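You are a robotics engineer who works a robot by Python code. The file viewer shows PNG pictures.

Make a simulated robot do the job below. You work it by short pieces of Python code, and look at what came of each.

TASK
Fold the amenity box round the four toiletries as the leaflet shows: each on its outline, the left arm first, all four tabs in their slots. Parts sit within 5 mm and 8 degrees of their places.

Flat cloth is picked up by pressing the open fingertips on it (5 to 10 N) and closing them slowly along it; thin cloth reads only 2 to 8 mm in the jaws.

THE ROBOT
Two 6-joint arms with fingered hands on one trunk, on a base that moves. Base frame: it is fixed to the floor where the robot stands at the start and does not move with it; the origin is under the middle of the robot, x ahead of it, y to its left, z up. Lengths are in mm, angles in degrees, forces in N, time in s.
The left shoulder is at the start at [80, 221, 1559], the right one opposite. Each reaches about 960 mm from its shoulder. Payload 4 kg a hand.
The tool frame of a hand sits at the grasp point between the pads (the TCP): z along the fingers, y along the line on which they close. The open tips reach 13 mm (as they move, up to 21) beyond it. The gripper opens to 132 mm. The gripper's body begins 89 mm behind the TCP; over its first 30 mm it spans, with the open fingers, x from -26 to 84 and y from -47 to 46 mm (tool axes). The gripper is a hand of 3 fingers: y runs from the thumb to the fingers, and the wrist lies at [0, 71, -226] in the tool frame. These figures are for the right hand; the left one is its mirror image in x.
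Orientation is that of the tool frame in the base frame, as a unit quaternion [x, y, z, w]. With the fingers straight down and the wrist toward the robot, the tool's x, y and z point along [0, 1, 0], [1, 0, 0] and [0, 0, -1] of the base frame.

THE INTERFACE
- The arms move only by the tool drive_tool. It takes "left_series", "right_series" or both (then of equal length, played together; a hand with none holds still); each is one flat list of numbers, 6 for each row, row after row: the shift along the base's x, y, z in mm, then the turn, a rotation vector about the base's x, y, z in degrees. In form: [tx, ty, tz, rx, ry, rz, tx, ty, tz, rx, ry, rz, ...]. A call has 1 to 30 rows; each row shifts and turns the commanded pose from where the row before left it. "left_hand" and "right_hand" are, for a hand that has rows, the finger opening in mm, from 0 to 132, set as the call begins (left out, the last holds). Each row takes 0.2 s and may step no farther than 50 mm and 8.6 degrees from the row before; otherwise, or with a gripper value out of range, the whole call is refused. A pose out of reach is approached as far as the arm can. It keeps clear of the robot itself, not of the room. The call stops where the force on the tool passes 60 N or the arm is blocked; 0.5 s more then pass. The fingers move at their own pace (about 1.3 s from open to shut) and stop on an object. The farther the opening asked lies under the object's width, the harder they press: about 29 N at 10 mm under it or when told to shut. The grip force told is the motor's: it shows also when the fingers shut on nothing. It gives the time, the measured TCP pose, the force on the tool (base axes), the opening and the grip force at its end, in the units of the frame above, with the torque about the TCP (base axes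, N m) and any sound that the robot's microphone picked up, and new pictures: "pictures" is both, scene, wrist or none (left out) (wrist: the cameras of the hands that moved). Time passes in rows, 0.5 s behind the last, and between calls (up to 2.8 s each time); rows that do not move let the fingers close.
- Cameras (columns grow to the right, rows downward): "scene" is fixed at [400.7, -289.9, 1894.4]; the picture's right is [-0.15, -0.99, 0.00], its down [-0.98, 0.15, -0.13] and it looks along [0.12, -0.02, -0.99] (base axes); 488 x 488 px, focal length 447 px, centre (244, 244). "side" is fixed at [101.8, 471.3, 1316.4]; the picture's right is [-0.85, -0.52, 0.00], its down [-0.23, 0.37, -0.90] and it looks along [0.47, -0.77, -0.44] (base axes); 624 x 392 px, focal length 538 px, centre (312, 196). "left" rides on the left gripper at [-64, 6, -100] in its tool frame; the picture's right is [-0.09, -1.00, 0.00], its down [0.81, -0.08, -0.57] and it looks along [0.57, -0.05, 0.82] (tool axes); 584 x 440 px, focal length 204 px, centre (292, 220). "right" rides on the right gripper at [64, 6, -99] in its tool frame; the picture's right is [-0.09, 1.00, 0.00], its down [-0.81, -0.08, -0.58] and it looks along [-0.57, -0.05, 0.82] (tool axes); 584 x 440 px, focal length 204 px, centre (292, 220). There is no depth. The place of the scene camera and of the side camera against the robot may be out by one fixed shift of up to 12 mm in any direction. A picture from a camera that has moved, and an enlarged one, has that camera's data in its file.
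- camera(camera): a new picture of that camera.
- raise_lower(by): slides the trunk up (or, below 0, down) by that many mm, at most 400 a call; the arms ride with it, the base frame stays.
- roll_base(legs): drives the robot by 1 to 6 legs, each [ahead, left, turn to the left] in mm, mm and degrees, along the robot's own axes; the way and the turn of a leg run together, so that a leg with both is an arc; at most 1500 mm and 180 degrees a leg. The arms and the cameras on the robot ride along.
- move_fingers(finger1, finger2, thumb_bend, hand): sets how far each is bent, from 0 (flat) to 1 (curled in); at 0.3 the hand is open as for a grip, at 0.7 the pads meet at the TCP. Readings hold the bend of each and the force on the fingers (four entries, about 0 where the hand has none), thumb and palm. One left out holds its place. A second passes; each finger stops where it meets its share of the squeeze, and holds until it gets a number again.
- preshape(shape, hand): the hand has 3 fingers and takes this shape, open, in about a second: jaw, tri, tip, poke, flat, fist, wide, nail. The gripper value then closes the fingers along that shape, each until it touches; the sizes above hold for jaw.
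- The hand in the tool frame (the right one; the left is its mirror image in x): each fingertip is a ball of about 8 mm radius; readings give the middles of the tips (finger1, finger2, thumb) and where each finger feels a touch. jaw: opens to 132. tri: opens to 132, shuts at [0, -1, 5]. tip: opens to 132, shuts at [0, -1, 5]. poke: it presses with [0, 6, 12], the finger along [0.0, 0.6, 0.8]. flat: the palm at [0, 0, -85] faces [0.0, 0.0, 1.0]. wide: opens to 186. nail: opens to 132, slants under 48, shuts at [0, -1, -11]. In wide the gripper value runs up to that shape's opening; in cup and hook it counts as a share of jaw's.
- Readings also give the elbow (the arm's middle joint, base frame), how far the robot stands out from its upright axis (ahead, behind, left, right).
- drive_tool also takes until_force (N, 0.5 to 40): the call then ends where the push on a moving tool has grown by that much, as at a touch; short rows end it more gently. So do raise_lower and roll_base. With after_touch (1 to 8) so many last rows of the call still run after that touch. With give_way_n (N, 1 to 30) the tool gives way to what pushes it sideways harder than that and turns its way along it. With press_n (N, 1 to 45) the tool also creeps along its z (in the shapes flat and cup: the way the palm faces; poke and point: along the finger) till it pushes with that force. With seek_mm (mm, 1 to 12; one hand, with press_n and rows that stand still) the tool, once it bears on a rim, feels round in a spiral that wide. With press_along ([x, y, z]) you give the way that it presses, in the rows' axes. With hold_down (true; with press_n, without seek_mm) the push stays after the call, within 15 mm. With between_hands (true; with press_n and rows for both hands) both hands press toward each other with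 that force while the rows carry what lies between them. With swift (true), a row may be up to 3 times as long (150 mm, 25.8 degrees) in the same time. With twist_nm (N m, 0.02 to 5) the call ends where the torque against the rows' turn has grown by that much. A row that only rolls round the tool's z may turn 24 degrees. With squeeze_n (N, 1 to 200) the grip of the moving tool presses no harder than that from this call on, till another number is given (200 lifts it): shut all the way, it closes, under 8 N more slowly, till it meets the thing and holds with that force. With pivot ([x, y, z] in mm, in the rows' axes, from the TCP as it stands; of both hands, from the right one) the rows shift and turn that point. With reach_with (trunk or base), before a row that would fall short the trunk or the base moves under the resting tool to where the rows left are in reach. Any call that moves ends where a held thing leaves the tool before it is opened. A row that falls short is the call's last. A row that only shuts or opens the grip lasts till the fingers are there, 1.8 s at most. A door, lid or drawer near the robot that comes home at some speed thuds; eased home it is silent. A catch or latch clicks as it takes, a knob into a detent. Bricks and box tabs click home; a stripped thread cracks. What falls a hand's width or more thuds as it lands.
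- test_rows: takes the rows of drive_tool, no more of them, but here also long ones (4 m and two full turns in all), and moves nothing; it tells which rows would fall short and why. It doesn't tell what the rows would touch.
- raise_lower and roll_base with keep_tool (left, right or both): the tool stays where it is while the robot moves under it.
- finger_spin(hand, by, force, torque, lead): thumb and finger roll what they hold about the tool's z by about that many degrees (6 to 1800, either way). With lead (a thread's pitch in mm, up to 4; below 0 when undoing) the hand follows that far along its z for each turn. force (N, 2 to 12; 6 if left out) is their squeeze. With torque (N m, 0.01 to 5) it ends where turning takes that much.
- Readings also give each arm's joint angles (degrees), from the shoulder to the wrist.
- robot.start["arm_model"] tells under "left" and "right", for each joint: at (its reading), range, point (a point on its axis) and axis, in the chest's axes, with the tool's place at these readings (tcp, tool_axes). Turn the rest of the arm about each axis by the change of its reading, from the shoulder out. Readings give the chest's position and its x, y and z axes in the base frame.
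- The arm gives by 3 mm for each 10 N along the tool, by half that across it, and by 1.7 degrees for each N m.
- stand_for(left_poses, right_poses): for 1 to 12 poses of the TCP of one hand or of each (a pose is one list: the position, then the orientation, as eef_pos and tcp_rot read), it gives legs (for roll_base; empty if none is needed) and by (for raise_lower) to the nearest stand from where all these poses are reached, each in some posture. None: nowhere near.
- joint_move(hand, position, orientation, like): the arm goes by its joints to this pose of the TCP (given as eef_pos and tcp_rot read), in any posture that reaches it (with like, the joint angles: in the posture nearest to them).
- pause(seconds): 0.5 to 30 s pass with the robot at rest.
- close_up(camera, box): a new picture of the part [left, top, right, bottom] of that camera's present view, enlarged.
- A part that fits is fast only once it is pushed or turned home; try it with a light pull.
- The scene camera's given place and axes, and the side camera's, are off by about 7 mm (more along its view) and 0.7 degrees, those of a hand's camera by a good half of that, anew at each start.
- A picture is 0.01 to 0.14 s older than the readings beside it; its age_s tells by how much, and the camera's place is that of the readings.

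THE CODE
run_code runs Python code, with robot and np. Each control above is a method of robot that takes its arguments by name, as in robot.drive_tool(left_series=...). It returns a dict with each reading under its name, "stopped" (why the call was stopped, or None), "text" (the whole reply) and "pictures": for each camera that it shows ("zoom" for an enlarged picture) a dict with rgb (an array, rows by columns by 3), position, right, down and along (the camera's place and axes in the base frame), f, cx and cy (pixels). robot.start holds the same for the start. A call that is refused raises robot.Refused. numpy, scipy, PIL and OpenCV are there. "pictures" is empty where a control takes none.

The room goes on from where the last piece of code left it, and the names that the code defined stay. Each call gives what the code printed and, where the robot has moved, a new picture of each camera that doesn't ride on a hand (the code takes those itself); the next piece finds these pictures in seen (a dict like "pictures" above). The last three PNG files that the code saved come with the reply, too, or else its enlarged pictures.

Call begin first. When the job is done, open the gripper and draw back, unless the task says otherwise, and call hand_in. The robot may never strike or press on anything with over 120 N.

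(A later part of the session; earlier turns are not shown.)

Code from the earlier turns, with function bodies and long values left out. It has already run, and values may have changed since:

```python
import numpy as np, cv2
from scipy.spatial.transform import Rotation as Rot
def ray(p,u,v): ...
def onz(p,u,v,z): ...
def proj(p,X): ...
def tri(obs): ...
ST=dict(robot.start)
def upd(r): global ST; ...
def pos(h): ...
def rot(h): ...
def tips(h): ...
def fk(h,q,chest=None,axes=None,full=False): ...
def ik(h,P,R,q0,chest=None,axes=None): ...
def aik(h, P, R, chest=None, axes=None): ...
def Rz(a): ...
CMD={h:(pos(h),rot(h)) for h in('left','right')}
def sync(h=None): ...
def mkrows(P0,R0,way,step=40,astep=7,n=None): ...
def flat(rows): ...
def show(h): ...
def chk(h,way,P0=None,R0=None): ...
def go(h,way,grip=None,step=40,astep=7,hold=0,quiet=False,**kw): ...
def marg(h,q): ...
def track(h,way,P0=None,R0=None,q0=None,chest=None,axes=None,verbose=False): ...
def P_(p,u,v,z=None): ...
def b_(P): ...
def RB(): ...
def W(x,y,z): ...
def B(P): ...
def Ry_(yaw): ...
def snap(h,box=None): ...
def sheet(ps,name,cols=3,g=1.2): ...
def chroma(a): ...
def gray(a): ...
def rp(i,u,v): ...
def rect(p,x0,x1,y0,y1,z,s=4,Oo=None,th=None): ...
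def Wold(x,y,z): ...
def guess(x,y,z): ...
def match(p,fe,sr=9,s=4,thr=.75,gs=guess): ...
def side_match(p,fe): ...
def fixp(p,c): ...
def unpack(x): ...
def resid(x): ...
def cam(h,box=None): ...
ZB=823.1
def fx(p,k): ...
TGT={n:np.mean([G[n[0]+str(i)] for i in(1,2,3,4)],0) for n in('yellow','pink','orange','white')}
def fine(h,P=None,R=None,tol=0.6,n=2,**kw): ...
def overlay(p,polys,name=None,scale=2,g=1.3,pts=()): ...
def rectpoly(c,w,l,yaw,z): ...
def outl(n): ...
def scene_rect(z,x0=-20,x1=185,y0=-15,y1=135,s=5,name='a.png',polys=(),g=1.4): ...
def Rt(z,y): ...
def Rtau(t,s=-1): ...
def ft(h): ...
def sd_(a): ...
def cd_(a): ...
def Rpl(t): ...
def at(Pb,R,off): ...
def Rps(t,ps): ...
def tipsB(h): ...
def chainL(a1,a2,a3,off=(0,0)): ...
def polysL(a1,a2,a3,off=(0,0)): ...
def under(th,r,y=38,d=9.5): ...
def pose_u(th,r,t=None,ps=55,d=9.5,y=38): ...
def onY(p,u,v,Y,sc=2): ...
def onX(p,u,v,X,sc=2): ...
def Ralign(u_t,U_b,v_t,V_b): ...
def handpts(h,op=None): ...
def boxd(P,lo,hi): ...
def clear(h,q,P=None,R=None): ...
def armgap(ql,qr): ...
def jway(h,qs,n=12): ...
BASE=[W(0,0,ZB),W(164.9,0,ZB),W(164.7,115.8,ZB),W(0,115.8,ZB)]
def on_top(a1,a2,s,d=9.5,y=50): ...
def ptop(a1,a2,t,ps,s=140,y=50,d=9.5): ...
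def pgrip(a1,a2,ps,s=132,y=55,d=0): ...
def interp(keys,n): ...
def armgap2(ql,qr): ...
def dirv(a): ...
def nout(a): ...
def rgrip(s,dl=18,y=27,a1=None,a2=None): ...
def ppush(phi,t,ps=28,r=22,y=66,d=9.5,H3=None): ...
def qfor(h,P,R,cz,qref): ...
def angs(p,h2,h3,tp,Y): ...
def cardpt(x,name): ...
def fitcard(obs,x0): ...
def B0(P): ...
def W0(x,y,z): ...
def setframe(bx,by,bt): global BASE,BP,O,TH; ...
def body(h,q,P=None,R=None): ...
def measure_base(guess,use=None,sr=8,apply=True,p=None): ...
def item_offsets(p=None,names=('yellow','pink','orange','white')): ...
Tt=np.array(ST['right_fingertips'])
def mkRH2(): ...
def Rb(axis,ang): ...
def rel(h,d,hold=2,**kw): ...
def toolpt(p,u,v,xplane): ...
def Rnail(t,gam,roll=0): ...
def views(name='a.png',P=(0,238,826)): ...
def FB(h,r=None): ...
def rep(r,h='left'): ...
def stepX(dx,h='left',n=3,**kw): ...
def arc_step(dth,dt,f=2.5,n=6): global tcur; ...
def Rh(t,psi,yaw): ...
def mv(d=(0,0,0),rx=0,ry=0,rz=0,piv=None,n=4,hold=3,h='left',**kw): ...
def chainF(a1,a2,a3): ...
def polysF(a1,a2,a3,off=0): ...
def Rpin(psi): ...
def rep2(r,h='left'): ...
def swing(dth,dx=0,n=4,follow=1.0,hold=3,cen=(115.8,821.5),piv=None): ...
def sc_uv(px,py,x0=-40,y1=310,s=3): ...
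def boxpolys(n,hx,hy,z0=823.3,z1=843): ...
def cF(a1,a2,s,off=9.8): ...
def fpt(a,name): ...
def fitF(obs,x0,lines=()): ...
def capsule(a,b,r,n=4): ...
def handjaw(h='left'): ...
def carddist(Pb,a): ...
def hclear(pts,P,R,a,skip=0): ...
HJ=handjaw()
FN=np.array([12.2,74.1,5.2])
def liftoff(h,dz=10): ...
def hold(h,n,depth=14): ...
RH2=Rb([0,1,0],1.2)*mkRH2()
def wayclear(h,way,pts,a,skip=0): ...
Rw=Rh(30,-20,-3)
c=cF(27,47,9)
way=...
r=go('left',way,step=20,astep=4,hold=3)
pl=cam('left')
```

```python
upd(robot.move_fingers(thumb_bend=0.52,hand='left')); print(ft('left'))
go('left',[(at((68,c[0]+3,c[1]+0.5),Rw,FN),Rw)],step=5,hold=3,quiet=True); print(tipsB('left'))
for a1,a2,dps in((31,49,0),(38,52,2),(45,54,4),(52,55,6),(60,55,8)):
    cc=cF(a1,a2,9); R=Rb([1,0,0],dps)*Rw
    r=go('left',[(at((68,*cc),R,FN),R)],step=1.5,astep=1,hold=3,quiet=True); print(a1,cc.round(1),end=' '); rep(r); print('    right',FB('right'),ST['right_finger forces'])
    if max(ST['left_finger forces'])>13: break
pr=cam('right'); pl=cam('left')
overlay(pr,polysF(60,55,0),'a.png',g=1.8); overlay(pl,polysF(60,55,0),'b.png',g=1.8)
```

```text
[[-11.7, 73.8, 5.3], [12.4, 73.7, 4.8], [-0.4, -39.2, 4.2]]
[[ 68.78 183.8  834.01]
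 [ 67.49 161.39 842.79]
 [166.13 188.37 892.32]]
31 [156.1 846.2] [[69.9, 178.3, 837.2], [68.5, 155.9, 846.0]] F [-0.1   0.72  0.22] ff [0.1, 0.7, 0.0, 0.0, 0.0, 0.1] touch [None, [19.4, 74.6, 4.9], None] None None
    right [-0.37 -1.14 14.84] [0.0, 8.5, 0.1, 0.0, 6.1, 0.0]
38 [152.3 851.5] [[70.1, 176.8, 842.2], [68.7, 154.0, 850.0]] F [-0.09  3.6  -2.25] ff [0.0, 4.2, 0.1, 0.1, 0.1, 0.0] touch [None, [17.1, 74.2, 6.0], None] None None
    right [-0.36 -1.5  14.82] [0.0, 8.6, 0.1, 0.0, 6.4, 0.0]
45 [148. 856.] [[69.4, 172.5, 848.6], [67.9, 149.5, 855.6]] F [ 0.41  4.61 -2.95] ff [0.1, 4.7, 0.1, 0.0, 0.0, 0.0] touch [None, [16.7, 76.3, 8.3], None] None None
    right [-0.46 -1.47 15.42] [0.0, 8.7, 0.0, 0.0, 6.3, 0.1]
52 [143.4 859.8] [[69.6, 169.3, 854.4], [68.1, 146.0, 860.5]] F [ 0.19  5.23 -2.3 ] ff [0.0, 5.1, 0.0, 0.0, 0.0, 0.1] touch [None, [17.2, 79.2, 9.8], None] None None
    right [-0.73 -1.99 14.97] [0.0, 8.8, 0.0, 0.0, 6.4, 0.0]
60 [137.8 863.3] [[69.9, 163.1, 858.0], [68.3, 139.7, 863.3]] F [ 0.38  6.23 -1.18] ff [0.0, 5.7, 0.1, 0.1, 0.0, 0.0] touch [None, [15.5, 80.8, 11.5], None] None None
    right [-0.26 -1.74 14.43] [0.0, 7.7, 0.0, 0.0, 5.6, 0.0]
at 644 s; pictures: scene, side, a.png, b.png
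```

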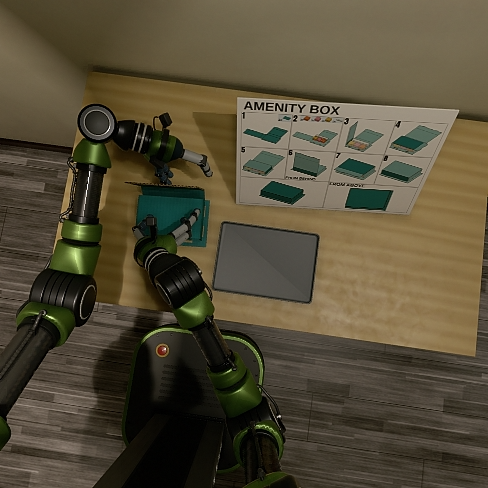

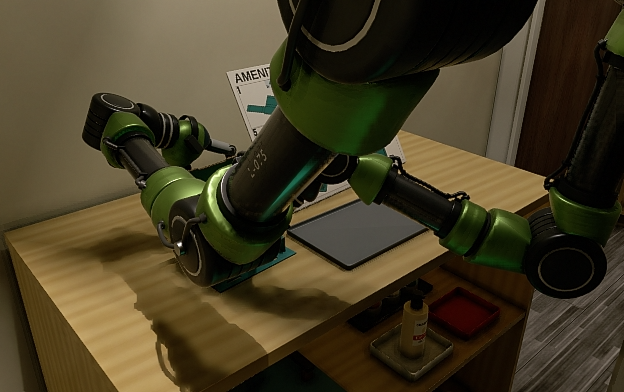

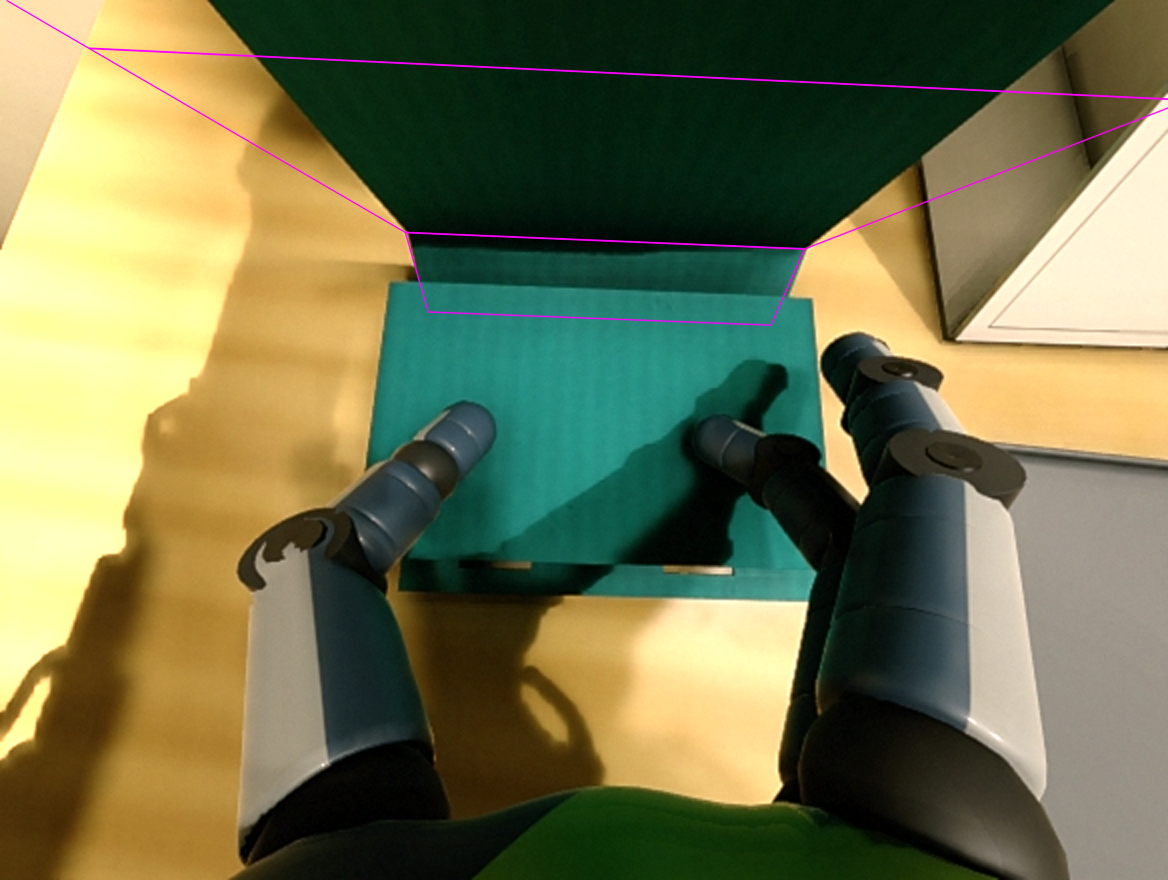

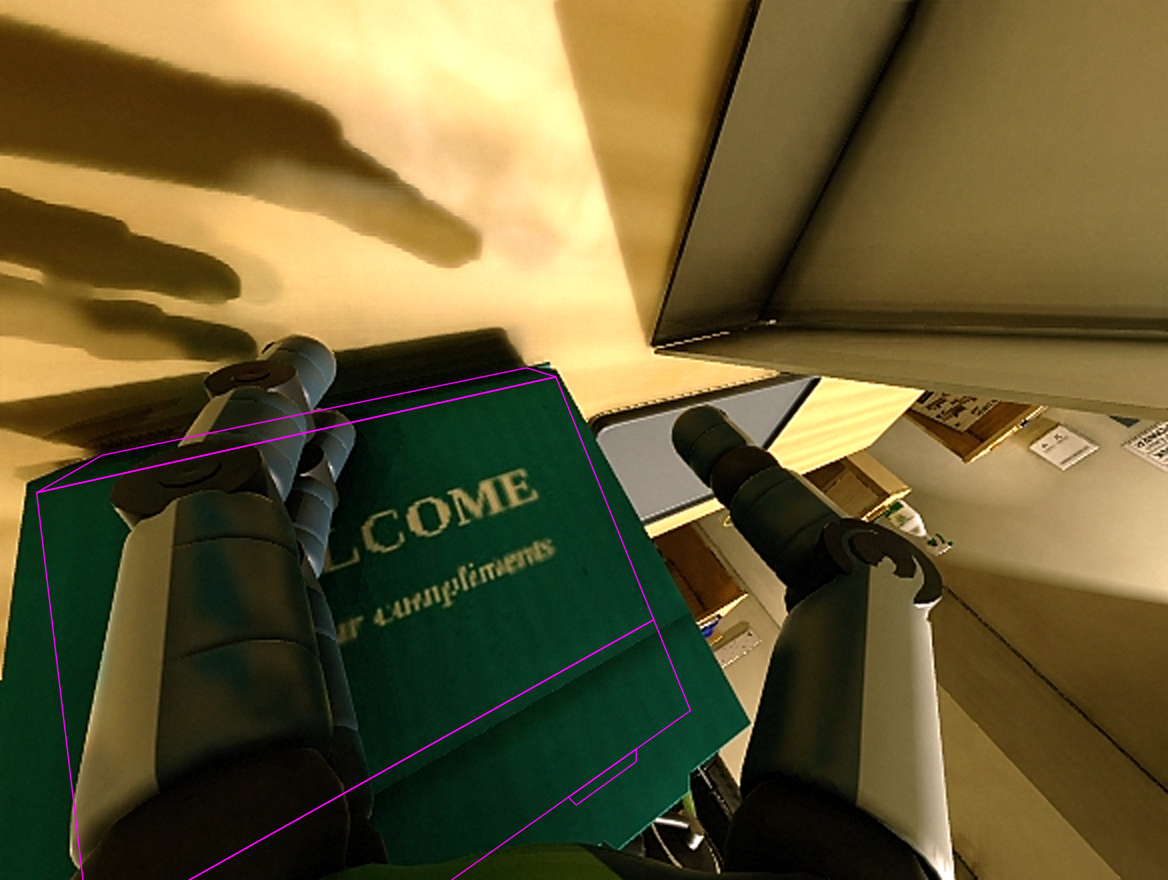

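```python
for a1,a2,dps in((65,50,9),(70,50,10)):
    cc=cF(a1,a2,9); R=Rb([1,0,0],dps)*Rw
    r=go('left',[(at((68,*cc),R,FN),R)],step=1.5,astep=1,hold=3,quiet=True); print(a1,cc.round(1),end=' '); rep(r); print('    right',FB('right'),ST['right_finger forces'])
for a1,a2,dps in((60,48,10),(50,47,10),(42,47,10)):
    cc=cF(a1,a2,9); R=Rb([1,0,0],dps)*Rw
    r=go('left',[(at((68,*cc),R,FN),R)],step=2,astep=1,hold=3,quiet=True); print(a1,cc.round(1),end=' '); rep(r)
pr=cam('right'); pl=cam('left')
overlay(pr,polysF(48,46,0),'a.png',g=1.8); overlay(pl,polysF(48,46,0),'b.png',g=1.8)
```

```text
65 [135.2 864.6] [[70.0, 162.4, 860.3], [68.4, 138.8, 865.0]] F [ 0.24  5.92 -0.42] ff [0.0, 5.7, 0.0, 0.0, 0.0, 0.1] touch [None, [15.8, 81.5, 11.0], None] None None
    right [-0.53 -1.39 12.93] [0.0, 7.8, 0.0, 0.0, 5.5, 0.0]
70 [131.4 866.1] [[68.5, 159.3, 863.7], [66.9, 135.6, 868.1]] F [0.15 5.97 0.01] ff [0.0, 5.7, 0.0, 0.1, 0.0, 0.1] touch [None, [15.7, 80.5, 11.2], None] None None
    right [-0.62 -2.1  13.18] [0.1, 7.6, 0.0, 0.1, 5.6, 0.1]
60 [139.3 862.5] [[70.2, 161.8, 859.5], [68.8, 138.2, 864.2]] F [0.2  0.77 0.52] ff [0.0, 0.7, 0.1, 0.1, 0.0, 0.0] touch [None, [17.5, 79.7, 11.5], None] None None
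50 [146.2 857.7] [[69.9, 170.3, 854.1], [68.4, 146.7, 858.8]] F [-0.18 -0.04 -0.33] ff [0.0, 0.0, 0.0, 0.0, 0.0, 0.0] touch None None None
42 [150.9 853.1] [[68.7, 175.2, 849.6], [67.3, 151.6, 854.3]] F [0.19 0.24 0.03] ff [0.0, 0.0, 0.0, 0.1, 0.0, 0.0] touch None None None
at 652 s; pictures: scene, side, a.png, b.png
```

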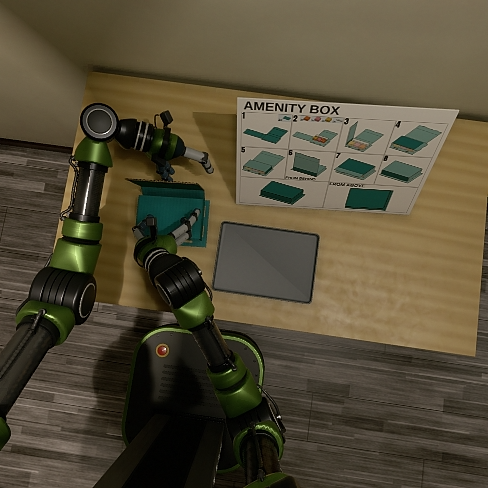

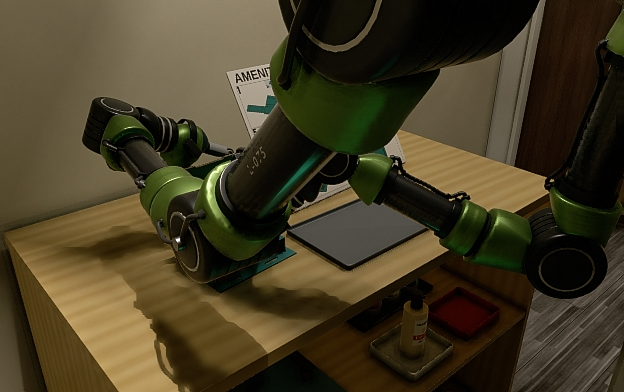

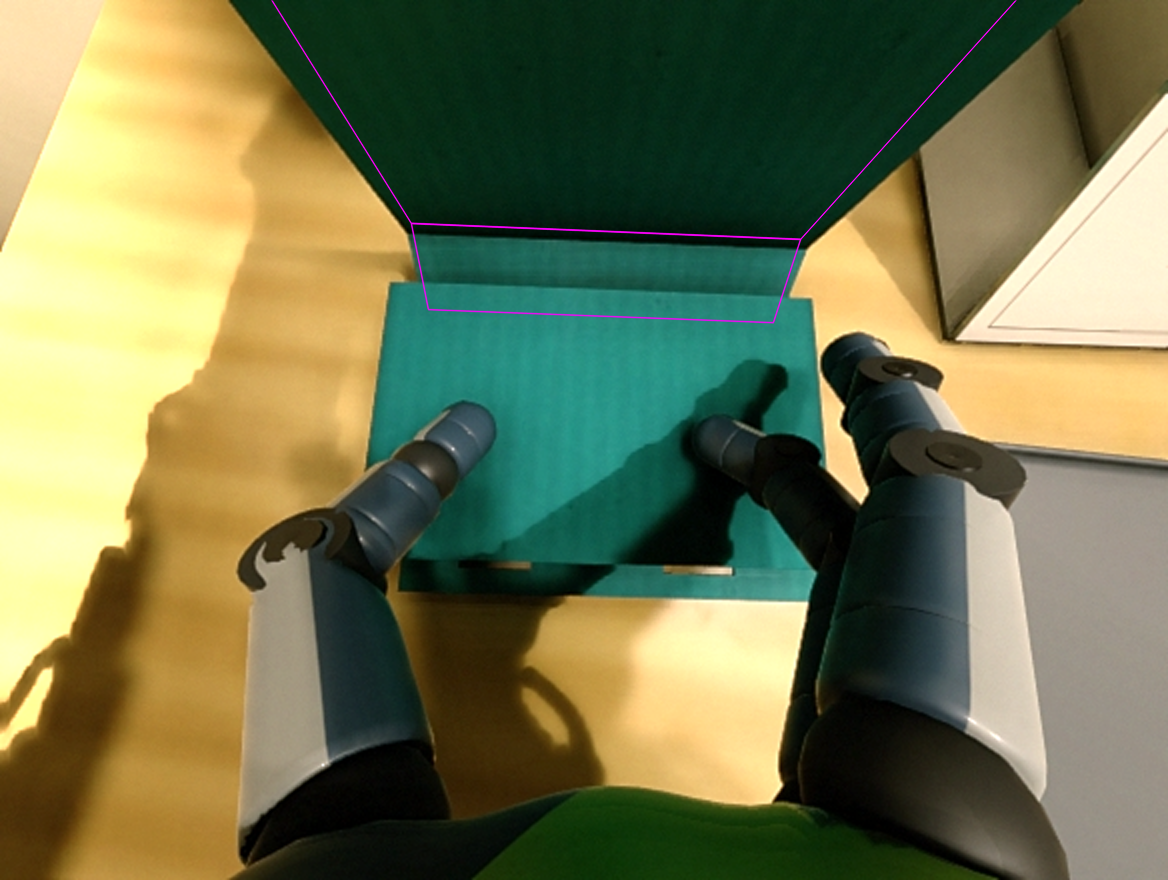

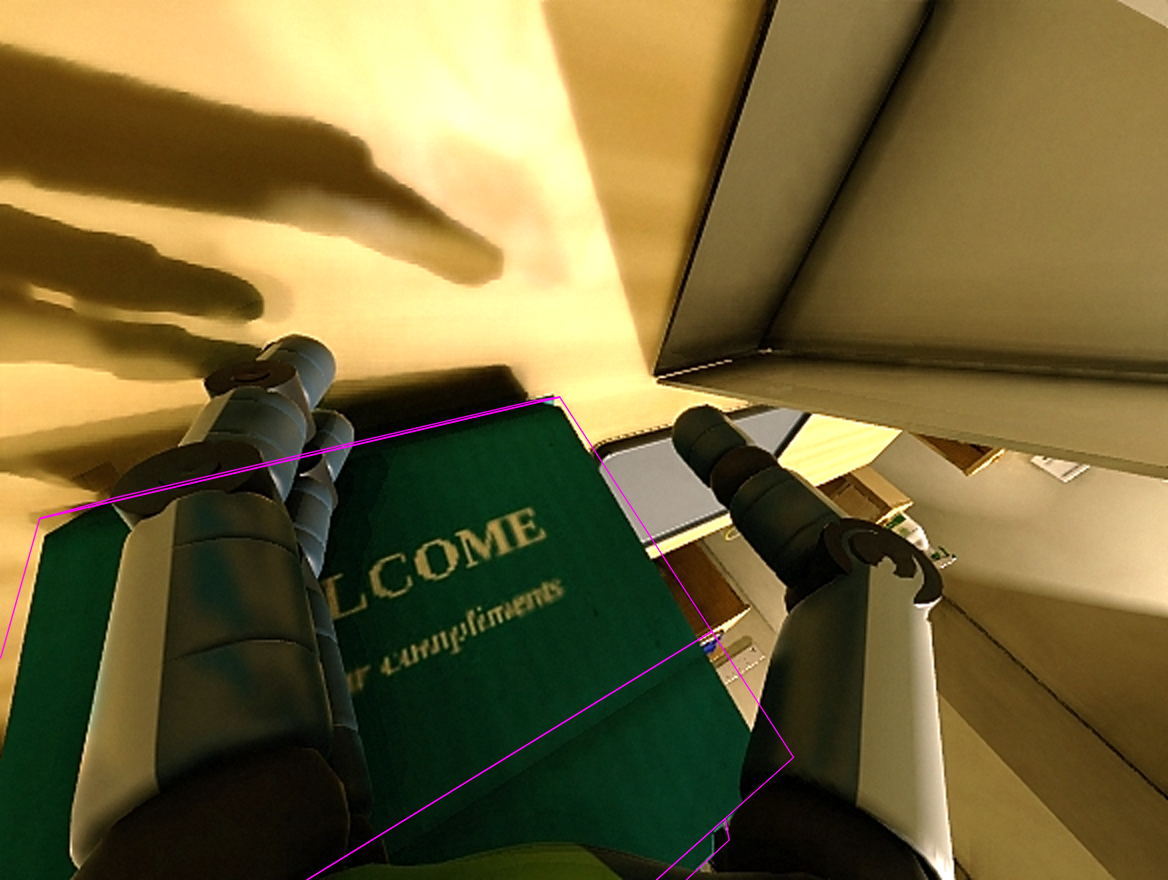

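```python
def RHl(lean,roll=1.2): return Rb([0,1,0],roll)*Ralign(Tt[1]-Tt[2],[1,0,0],[0,0,1],[0,sd_(lean),-cd_(lean)])
qr=np.array(ST['right_joint angles']); ql=np.array(ST['left_joint angles'])
for lean in(50,56,62):
    R=RHl(lean); P=at((107,3.5,831.5),R,Tt[1]); q,m=qfor('right',P,R,ST['chest position'][2],qr)
    camc=B(P+R.apply([66,6,-102]))
    print(lean,q.round(),round(m),clear('right',q),armgap2(ql,q),'cam',camc.round(),'gap to flap end',round(np.hypot(camc[1]-112,camc[2]-855)-138-22),'elbow',B0(fk('right',q,full=True)[2][3]).round(), 'wrist',B0(fk('right',q,full=True)[2][5]).round())
```

```text
50 [-40.  -9.   0. 116.  15. -52.  97.] 31 {'table': 2, 'leaf': 120} (57, 13, 8) cam [ 66. -32. 956.] gap to flap end 16 elbow [ 361. -412.  931.] wrist [ 143. -153.  991.]
56 [-42. -12.   0. 115.  12. -44.  95.] 32 {'table': 2, 'leaf': 122} (62, 13, 8) cam [ 66. -44. 952.] gap to flap end 24 elbow [ 372. -423.  933.] wrist [ 144. -169.  973.]
62 [-44. -14.   0. 113.   8. -36.  95.] 34 {'table': 2, 'leaf': 124} (69, 13, 8) cam [ 65. -56. 946.] gap to flap end 32 elbow [ 382. -431.  934.] wrist [ 144. -183.  953.]
at 652 s; pictures: none, as the robot has not moved
```

```python
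liftoff('right',14)
RH3=RHl(58)
w=[(at((107,-15,882),RHl(52),Tt[1]),RHl(52)),(at((107,-12,850),RH3,Tt[1]),RH3),(at((107,2.5,839),RH3,Tt[1]),RH3)]
print(chk('right',w))
go('right',w,step=15,astep=3,hold=3); print(tipsB('right'))
x=measure_base(BP,apply=False,use=['NL','NR','FR','sN1','sN1b','sN2','sN2b'])
pr=cam('right')
SLOTS=[[W(a,9.2,ZB),W(b,9.2,ZB),W(b,14.2,ZB),W(a,14.2,ZB)] for a,b in((22.3,50.2),(102.3,130.3))]
polys=SLOTS+[BASE]+[boxpolys(n,18,20.8)[0] for n in('yellow','pink','orange')]
overlay(pr,polys,'a.png',g=1.8,pts=tips('right'))
```

```text
['stopped in row 3 (right hand): the held thing left the tool; the commanded pose is now the measured one']
STOPPED stopped in row 3 (right hand): the held thing left the tool; the commanded pose is now the measured one
lifted 14.4
every row is in reach
right pos [ 570.  -102.6  848.3] F [0.0, 0.4, -0.3] gap 98.9 gf 0.2 q [-43.9, -12.8, 0.0, 116.5, 8.8, -42.6, 97.3]
[[140.43  15.01 863.67]
 [108.01  -0.36 840.59]
 [ 30.95  -0.15 842.17]]
base [-8.32 -1.48  4.07] n 4 res 0.16 {'NL': ([0.2, -0.2], 0.99), 'NR': ([0.0, -0.0], 1.0), 'FR': ([-0.2, -0.2], 1.0), 'sN1': ([3.6, -0.0], 0.75), 'sN1b': ([0.2, -0.2], 0.99), 'sN2': ([6.6, 0.2], 0.7), 'sN2b': ([-8.0, 0.2], 0.66)}
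at 657 s; pictures: scene, side, a.png
```

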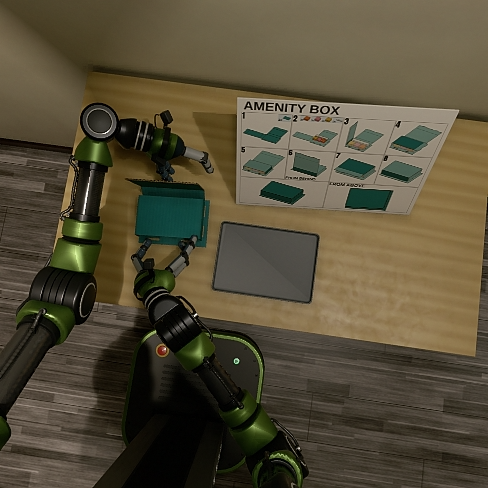

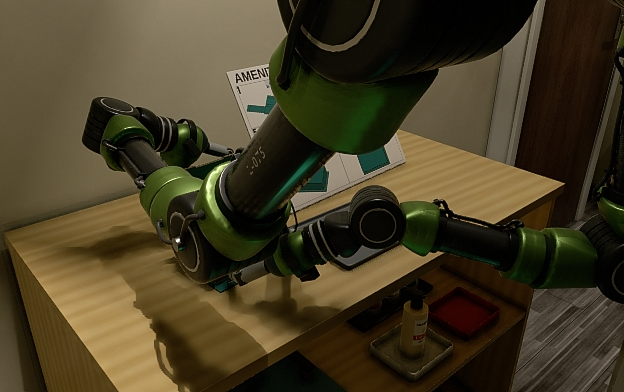

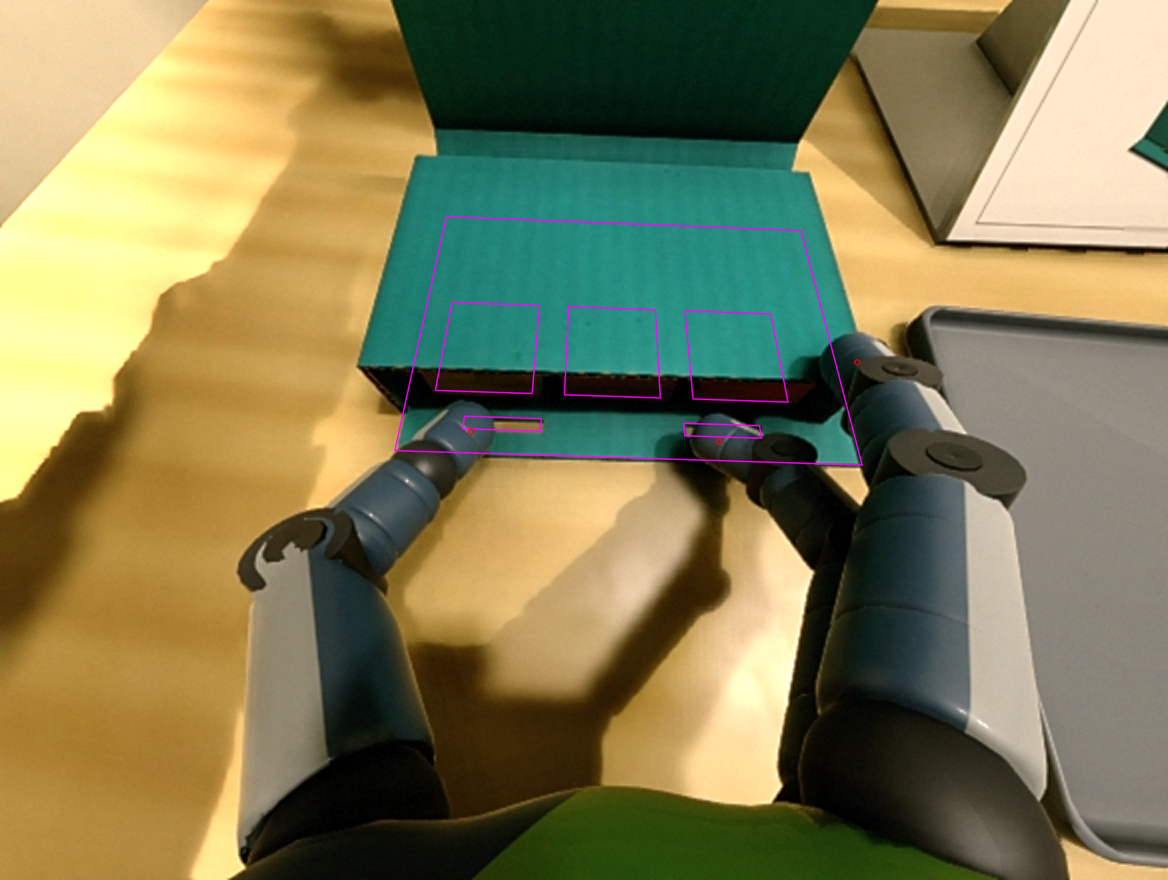

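```python
setframe(-8.32,-1.48,4.07)
rel('right',[0,-6,8],hold=1)
upd(robot.move_fingers(finger1=0.0,hand='right')); print(tipsB('right'))
pr=cam('right'); c=proj(pr,W(76,22,830))
pz=cam('right',[int(c[0]-130),int(c[1]-50),int(c[0]+130),int(c[1]+50)])
def front(n):
    x,y=TGT[n]; return [W(x-18,y-20.8,823.2),W(x+18,y-20.8,823.2),W(x+18,y-20.8,843),W(x-18,y-20.8,843)]
overlay(pz,SLOTS+[BASE]+[front(n) for n in('yellow','pink','orange')],'a.png',g=3.5)
```

```text
[[168.21  -2.03 884.39]
 [106.58  -4.33 847.59]
 [ 29.52  -4.01 849.17]]
at 658 s; pictures: scene, side, a.png
```

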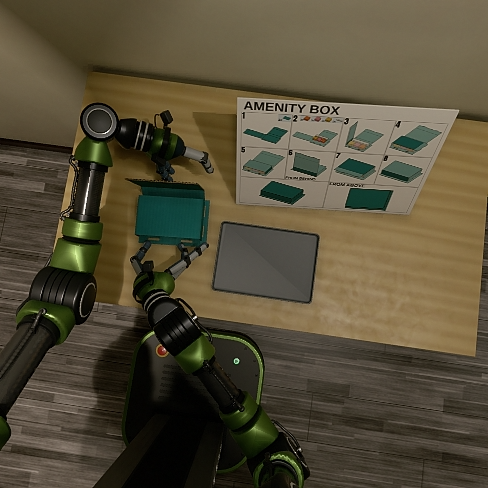

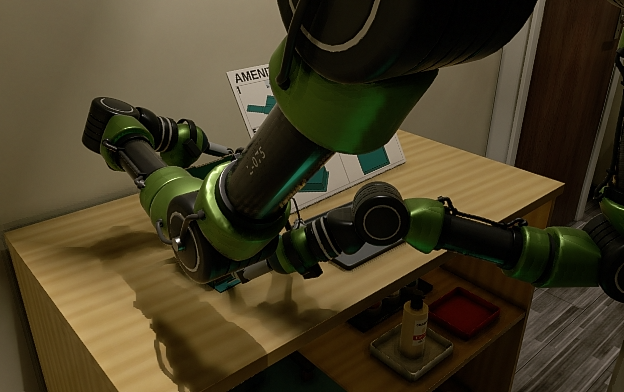

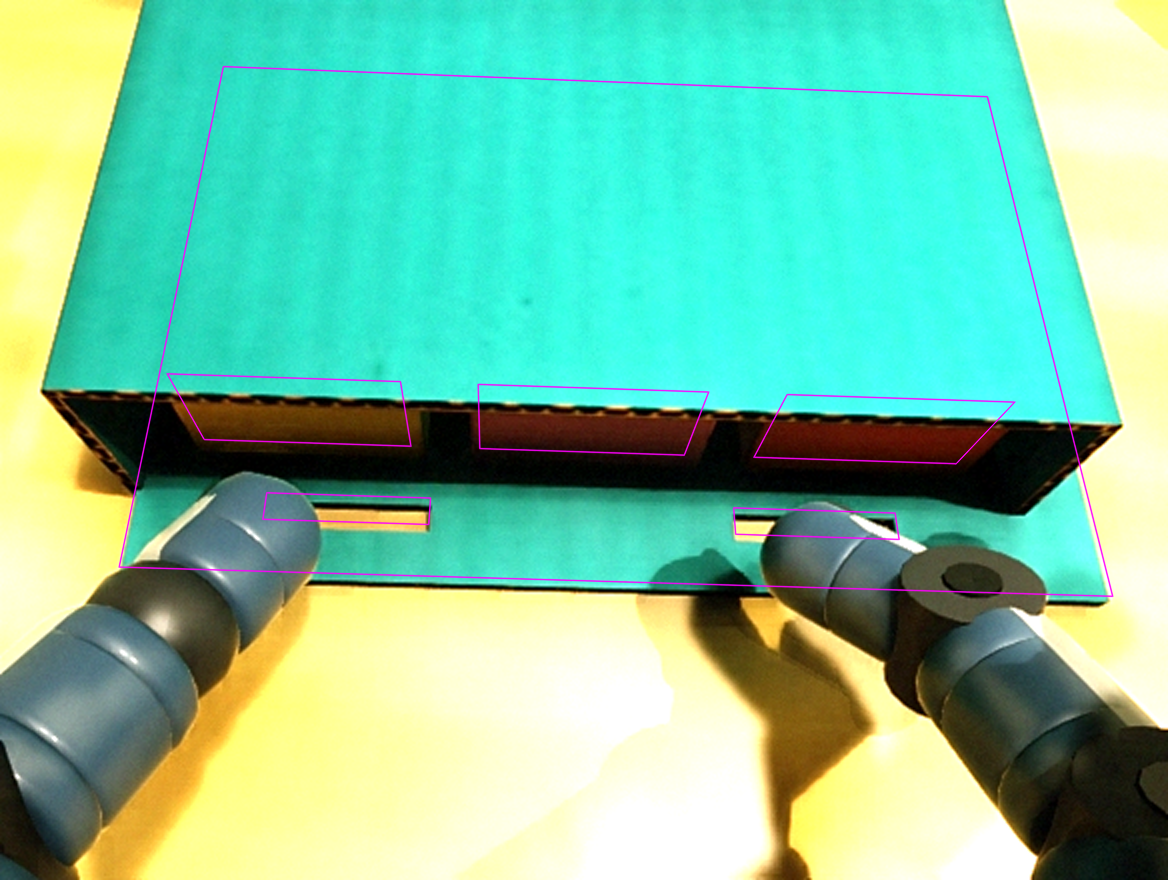

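```python
t=tipsB('right'); 
rel('right',[0.5,7.0,-9],hold=3,step=4); print(tipsB('right'))
hold('right',14)
Rw2=CMD['left'][1]
for a1,a2,dps in((58,44,0),(66,45,1),(74,45,3),(82,45,5),(89,45,7)):
    cc=cF(a1,a2,9); R=Rb([1,0,0],dps)*Rw2
    r=go('left',[(at((68,*cc),R,FN),R)],step=1.5,astep=1,hold=3,quiet=True); print(a1,cc.round(1),end=' '); rep(r); print('    right',FB('right'),ST['right_finger forces'],armgap2(np.array(ST['left_joint angles']),np.array(ST['right_joint angles'])))
    if max(ST['left_finger forces'])>10: break
pr=cam('right'); pl=cam('left')
overlay(pr,polysF(84,45,0)+[BASE],'a.png',g=1.8); overlay(pl,polysF(84,45,0),'b.png',g=1.8)
```

```text
[[167.72   5.14 875.19]
 [106.1    2.84 838.39]
 [ 29.03   3.16 839.97]]
["stopped in row 9 (right hand): the force on the tool changed by as much as was asked; the commanded pose now lies on the row's line, as far along as the tool got"]
STOPPED stopped in row 9 (right hand): the force on the tool changed by as much as was asked; the commanded pose now lies on the row's line, as far along as the tool got
[[167.3, 4.3, 868.6], [106.6, 2.8, 831.5], [28.5, 2.8, 833.8]] [0.0, 9.1, 0.1, 0.1, 5.2, 0.1] [-1.2, 1.1, 14.7] None
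58 [141.5 861.2] [[70.2, 166.7, 858.5], [68.7, 143.1, 863.2]] F [ 0.53 -0.03  0.08] ff [0.0, 0.1, 0.0, 0.0, 0.0, 0.0] touch None None None
    right [-0.85 -1.11 14.38] [0.0, 9.1, 0.1, 0.0, 5.2, 0.0] (57, 13, 8)
66 [135.5 864.5] [[70.3, 161.6, 862.4], [68.8, 137.9, 866.5]] F [-0.32  4.52 -0.07] ff [0.1, 4.6, 0.0, 0.0, 0.0, 0.1] touch [None, [16.2, 78.7, 9.5], None] None None
    right [-0.27 -2.53 14.93] [0.0, 9.4, 0.0, 0.0, 5.4, 0.0] (56, 13, 8)
74 [129.4 866.8] [[70.6, 155.8, 865.7], [68.9, 132.0, 869.0]] F [-0.26  6.06  0.59] ff [0.1, 5.4, 0.1, 0.0, 0.1, 0.0] touch [None, [16.3, 81.5, 11.8], None] None None
    right [-0.44 -1.81 14.76] [0.0, 9.4, 0.0, 0.0, 5.4, 0.1] (54, 13, 8)
82 [122.9 868.3] [[70.3, 149.8, 869.0], [68.6, 125.9, 871.4]] F [-0.2   5.16  0.64] ff [0.0, 4.9, 0.0, 0.1, 0.0, 0.0] touch [None, [15.7, 80.8, 11.1], None] None None
    right [-0.36 -2.11 14.34] [0.0, 9.2, 0.0, 0.0, 5.3, 0.0] (54, 13, 8)
89 [117.2 868.8] [[72.2, 144.1, 869.8], [70.5, 120.1, 871.4]] F [-0.35  5.24  1.43] ff [0.0, 4.8, 0.1, 0.0, 0.0, 0.0] touch [None, [15.1, 82.6, 11.0], None] None None
    right [-0.28 -2.   14.13] [0.0, 9.3, 0.1, 0.0, 5.3, 0.0] (54, 13, 8)
at 674 s; pictures: scene, side, a.png, b.png
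```

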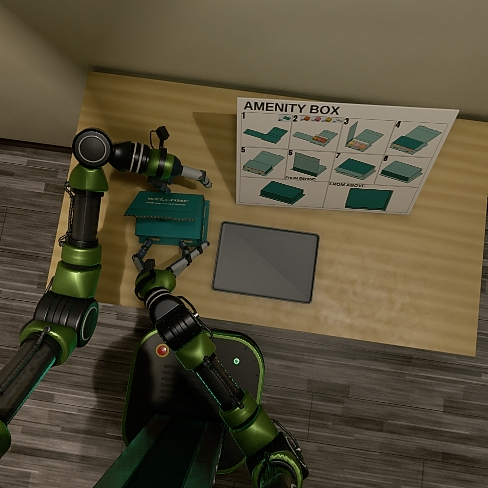

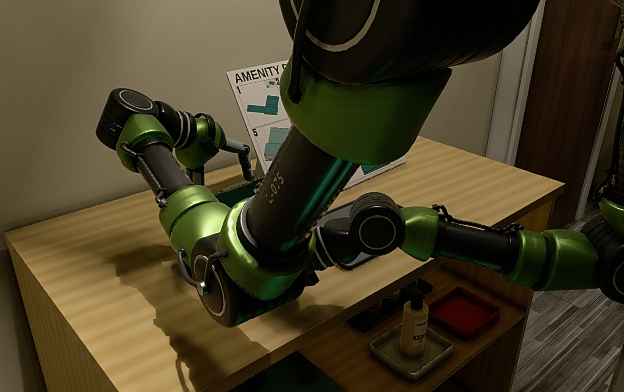

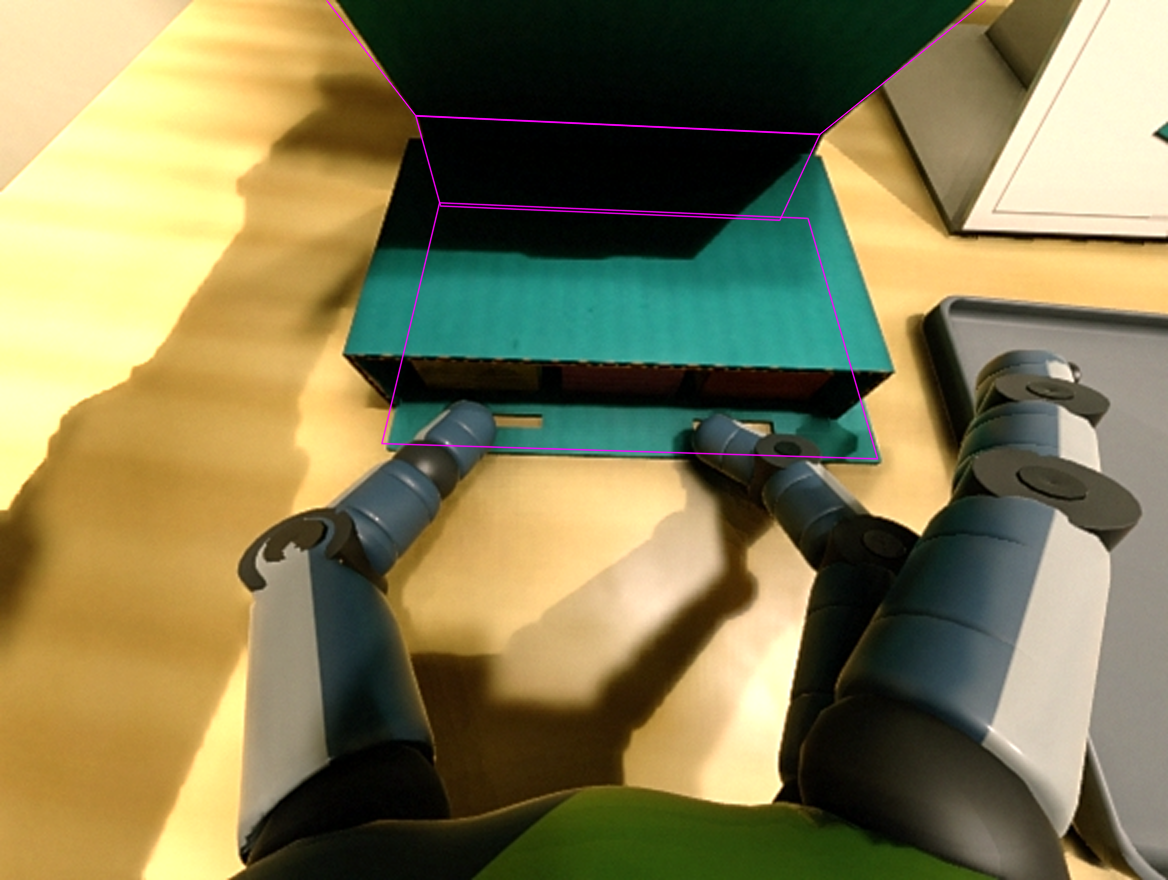

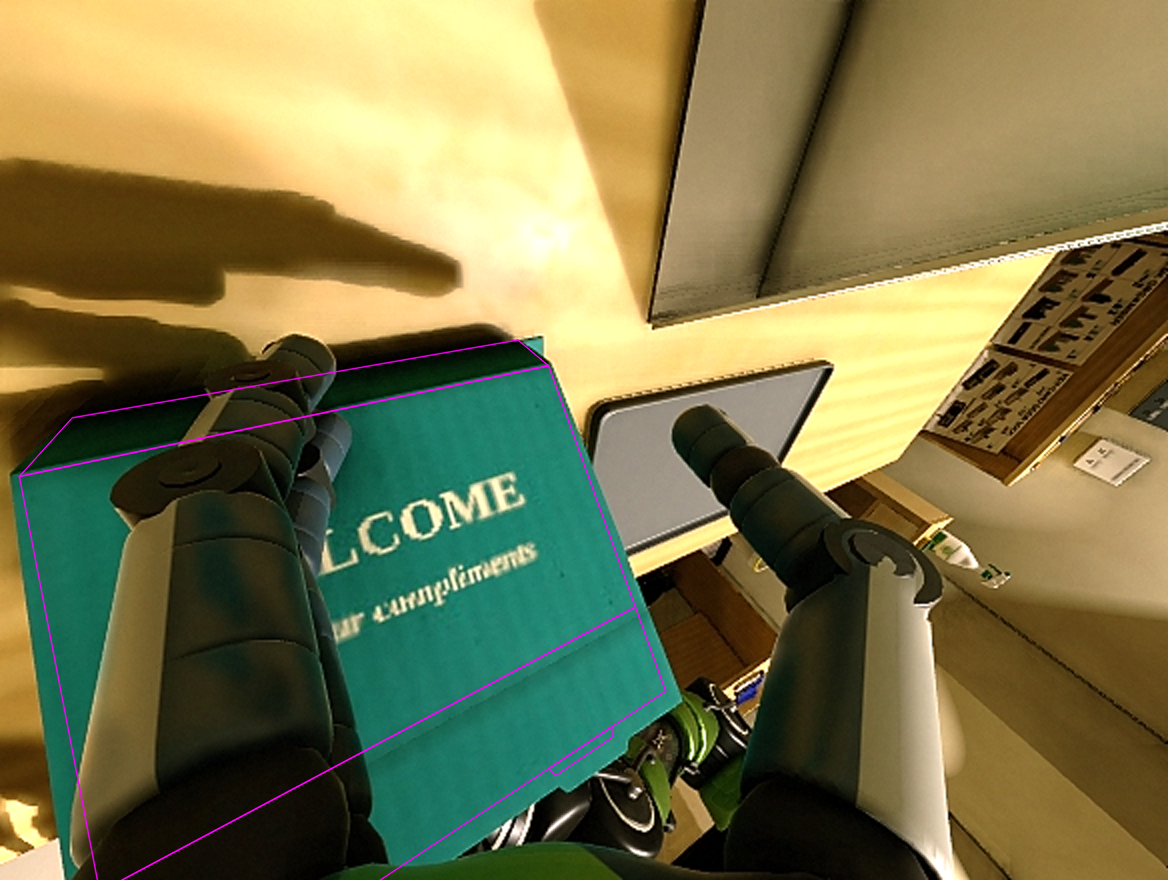

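```python
for a1,a2,dps in((94,45,8),(98,45,9),(101,45,10),(104,45,10),(107,45,10)):
    cc=cF(a1,a2,9); R=Rb([1,0,0],dps)*Rw2
    r=go('left',[(at((68,*cc),R,FN),R)],step=1.0,astep=1,hold=3,quiet=True); print(a1,cc.round(1),end=' '); rep(r); print('    right',FB('right'),ST['right_finger forces'])
    if max(ST['left_finger forces'])>7.5: break
pr=cam('right'); pl=cam('left')
overlay(pr,polysF(95,45,0)+[BASE],'a.png',g=1.8); overlay(pl,polysF(95,45,0),'b.png',g=1.8)
```

```text
94 [113.1 868.7] [[71.1, 140.9, 871.6], [69.4, 116.9, 872.8]] F [0.59 4.09 1.38] ff [0.0, 4.1, 0.1, 0.0, 0.0, 0.0] touch [None, [15.6, 81.6, 10.9], None] None None
    right [-0.57 -2.01 14.6 ] [0.0, 9.2, 0.0, 0.0, 5.1, 0.0]
98 [109.8 868.4] [[71.3, 137.4, 870.4], [69.6, 113.4, 871.2]] F [-0.46  4.15  2.62] ff [0.0, 4.7, 0.0, 0.0, 0.1, 0.0] touch [None, [15.7, 81.3, 10.6], None] None None
    right [-0.54 -1.98 14.26] [0.1, 9.2, 0.1, 0.0, 5.1, 0.1]
101 [107.4 868. ] [[71.7, 134.6, 870.3], [70.0, 110.6, 870.7]] F [-0.14  4.06  3.21] ff [0.0, 5.5, 0.0, 0.1, 0.1, 0.0] touch [None, [15.1, 80.9, 11.0], None] None None
    right [-0.29 -2.28 14.45] [0.0, 9.1, 0.0, 0.0, 5.2, 0.1]
104 [104.9 867.5] [[71.1, 133.4, 871.7], [69.4, 109.3, 872.0]] F [-0.25  5.92  3.73] ff [0.0, 6.4, 0.1, 0.0, 0.0, 0.0] touch [None, [15.9, 80.6, 10.7], None] None None
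    right [-0.84 -2.39 14.47] [0.0, 9.2, 0.0, 0.1, 5.1, 0.1]
107 [102.5 866.9] [[70.3, 129.7, 872.0], [68.6, 105.6, 872.3]] F [0.15 6.34 5.48] ff [0.0, 7.8, 0.0, 0.0, 0.1, 0.1] touch [None, [15.5, 81.8, 10.6], None] None None
    right [-0.46 -2.02 14.41] [0.0, 9.1, 0.0, 0.1, 5.2, 0.0]
at 681 s; pictures: scene, side, a.png, b.png
```

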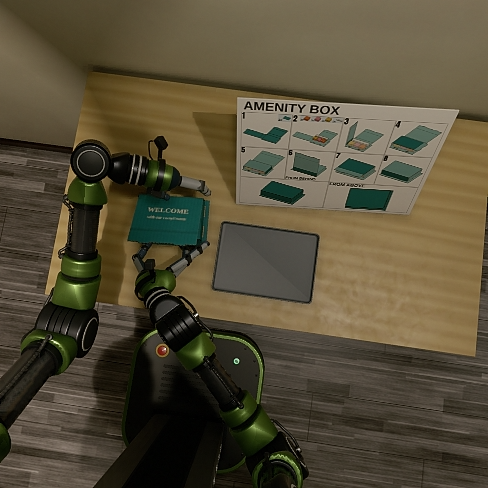

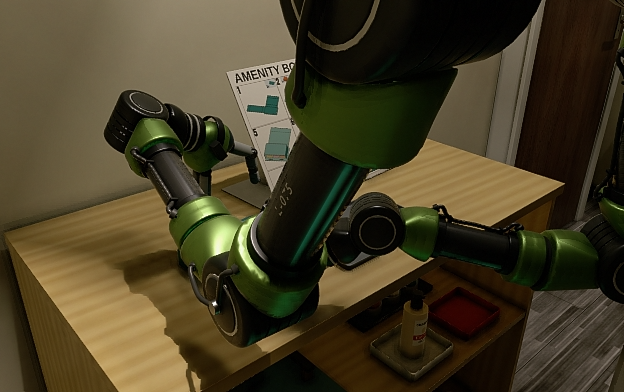

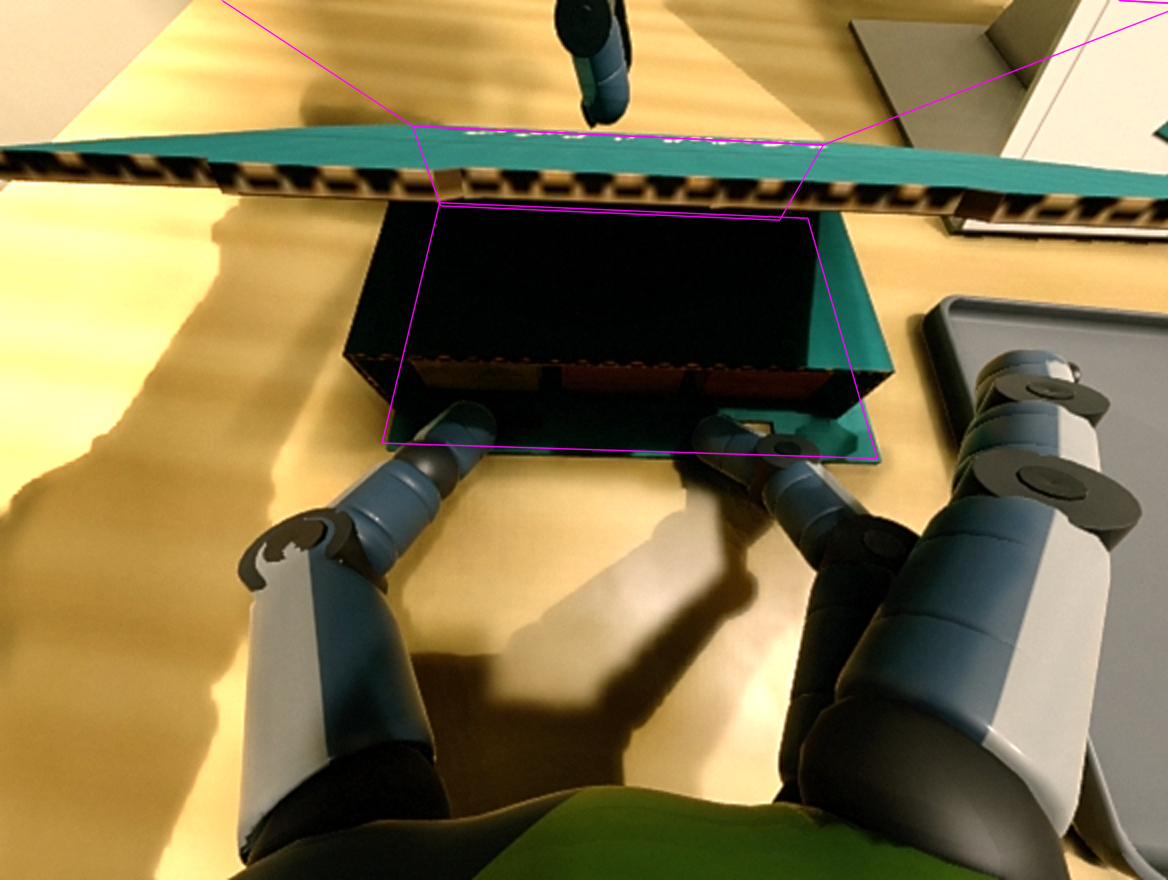

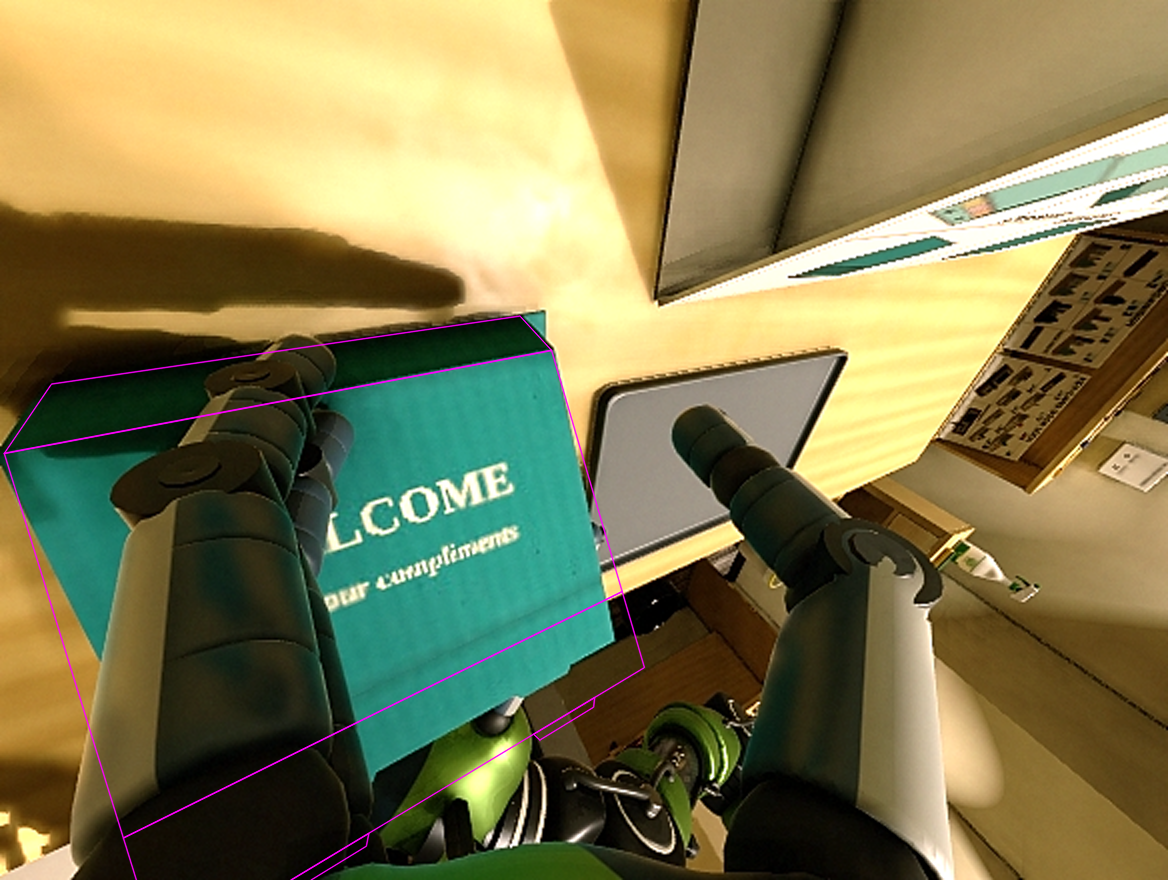

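```python
for cc in((110,870),(120,872),(134,880),(142,895)):
    R=CMD['left'][1]
    r=go('left',[(at((68,*cc),R,FN),R)],step=2.5,hold=2,quiet=True); rep(r)
pr=cam('right'); pl=cam('left')
overlay(pr,polysF(85,47,0)+[BASE],'a.png',g=1.8); overlay(pl,polysF(85,47,0),'b.png',g=1.8)
```

```text
[[70.1, 133.9, 871.0], [68.7, 109.9, 871.6]] F [-0.1   0.7   2.29] ff [0.0, 1.5, 0.0, 0.0, 0.0, 0.0] touch [None, [16.2, 81.5, 10.9], None] None None
[[70.2, 144.8, 871.9], [68.7, 120.7, 872.6]] F [ 0.11  0.17 -0.38] ff [0.0, 0.1, 0.0, 0.1, 0.0, 0.0] touch None None None
[[69.1, 159.5, 880.3], [67.7, 135.5, 881.0]] F [ 0.28 -0.29  0.3 ] ff [0.0, 0.1, 0.0, 0.0, 0.0, 0.0] touch None None None
[[70.4, 166.7, 895.6], [69.0, 142.6, 896.3]] F [-0.52 -0.33 -0.07] ff [0.0, 0.0, 0.0, 0.1, 0.1, 0.0] touch None None None
at 688 s; pictures: scene, side, a.png, b.png
```

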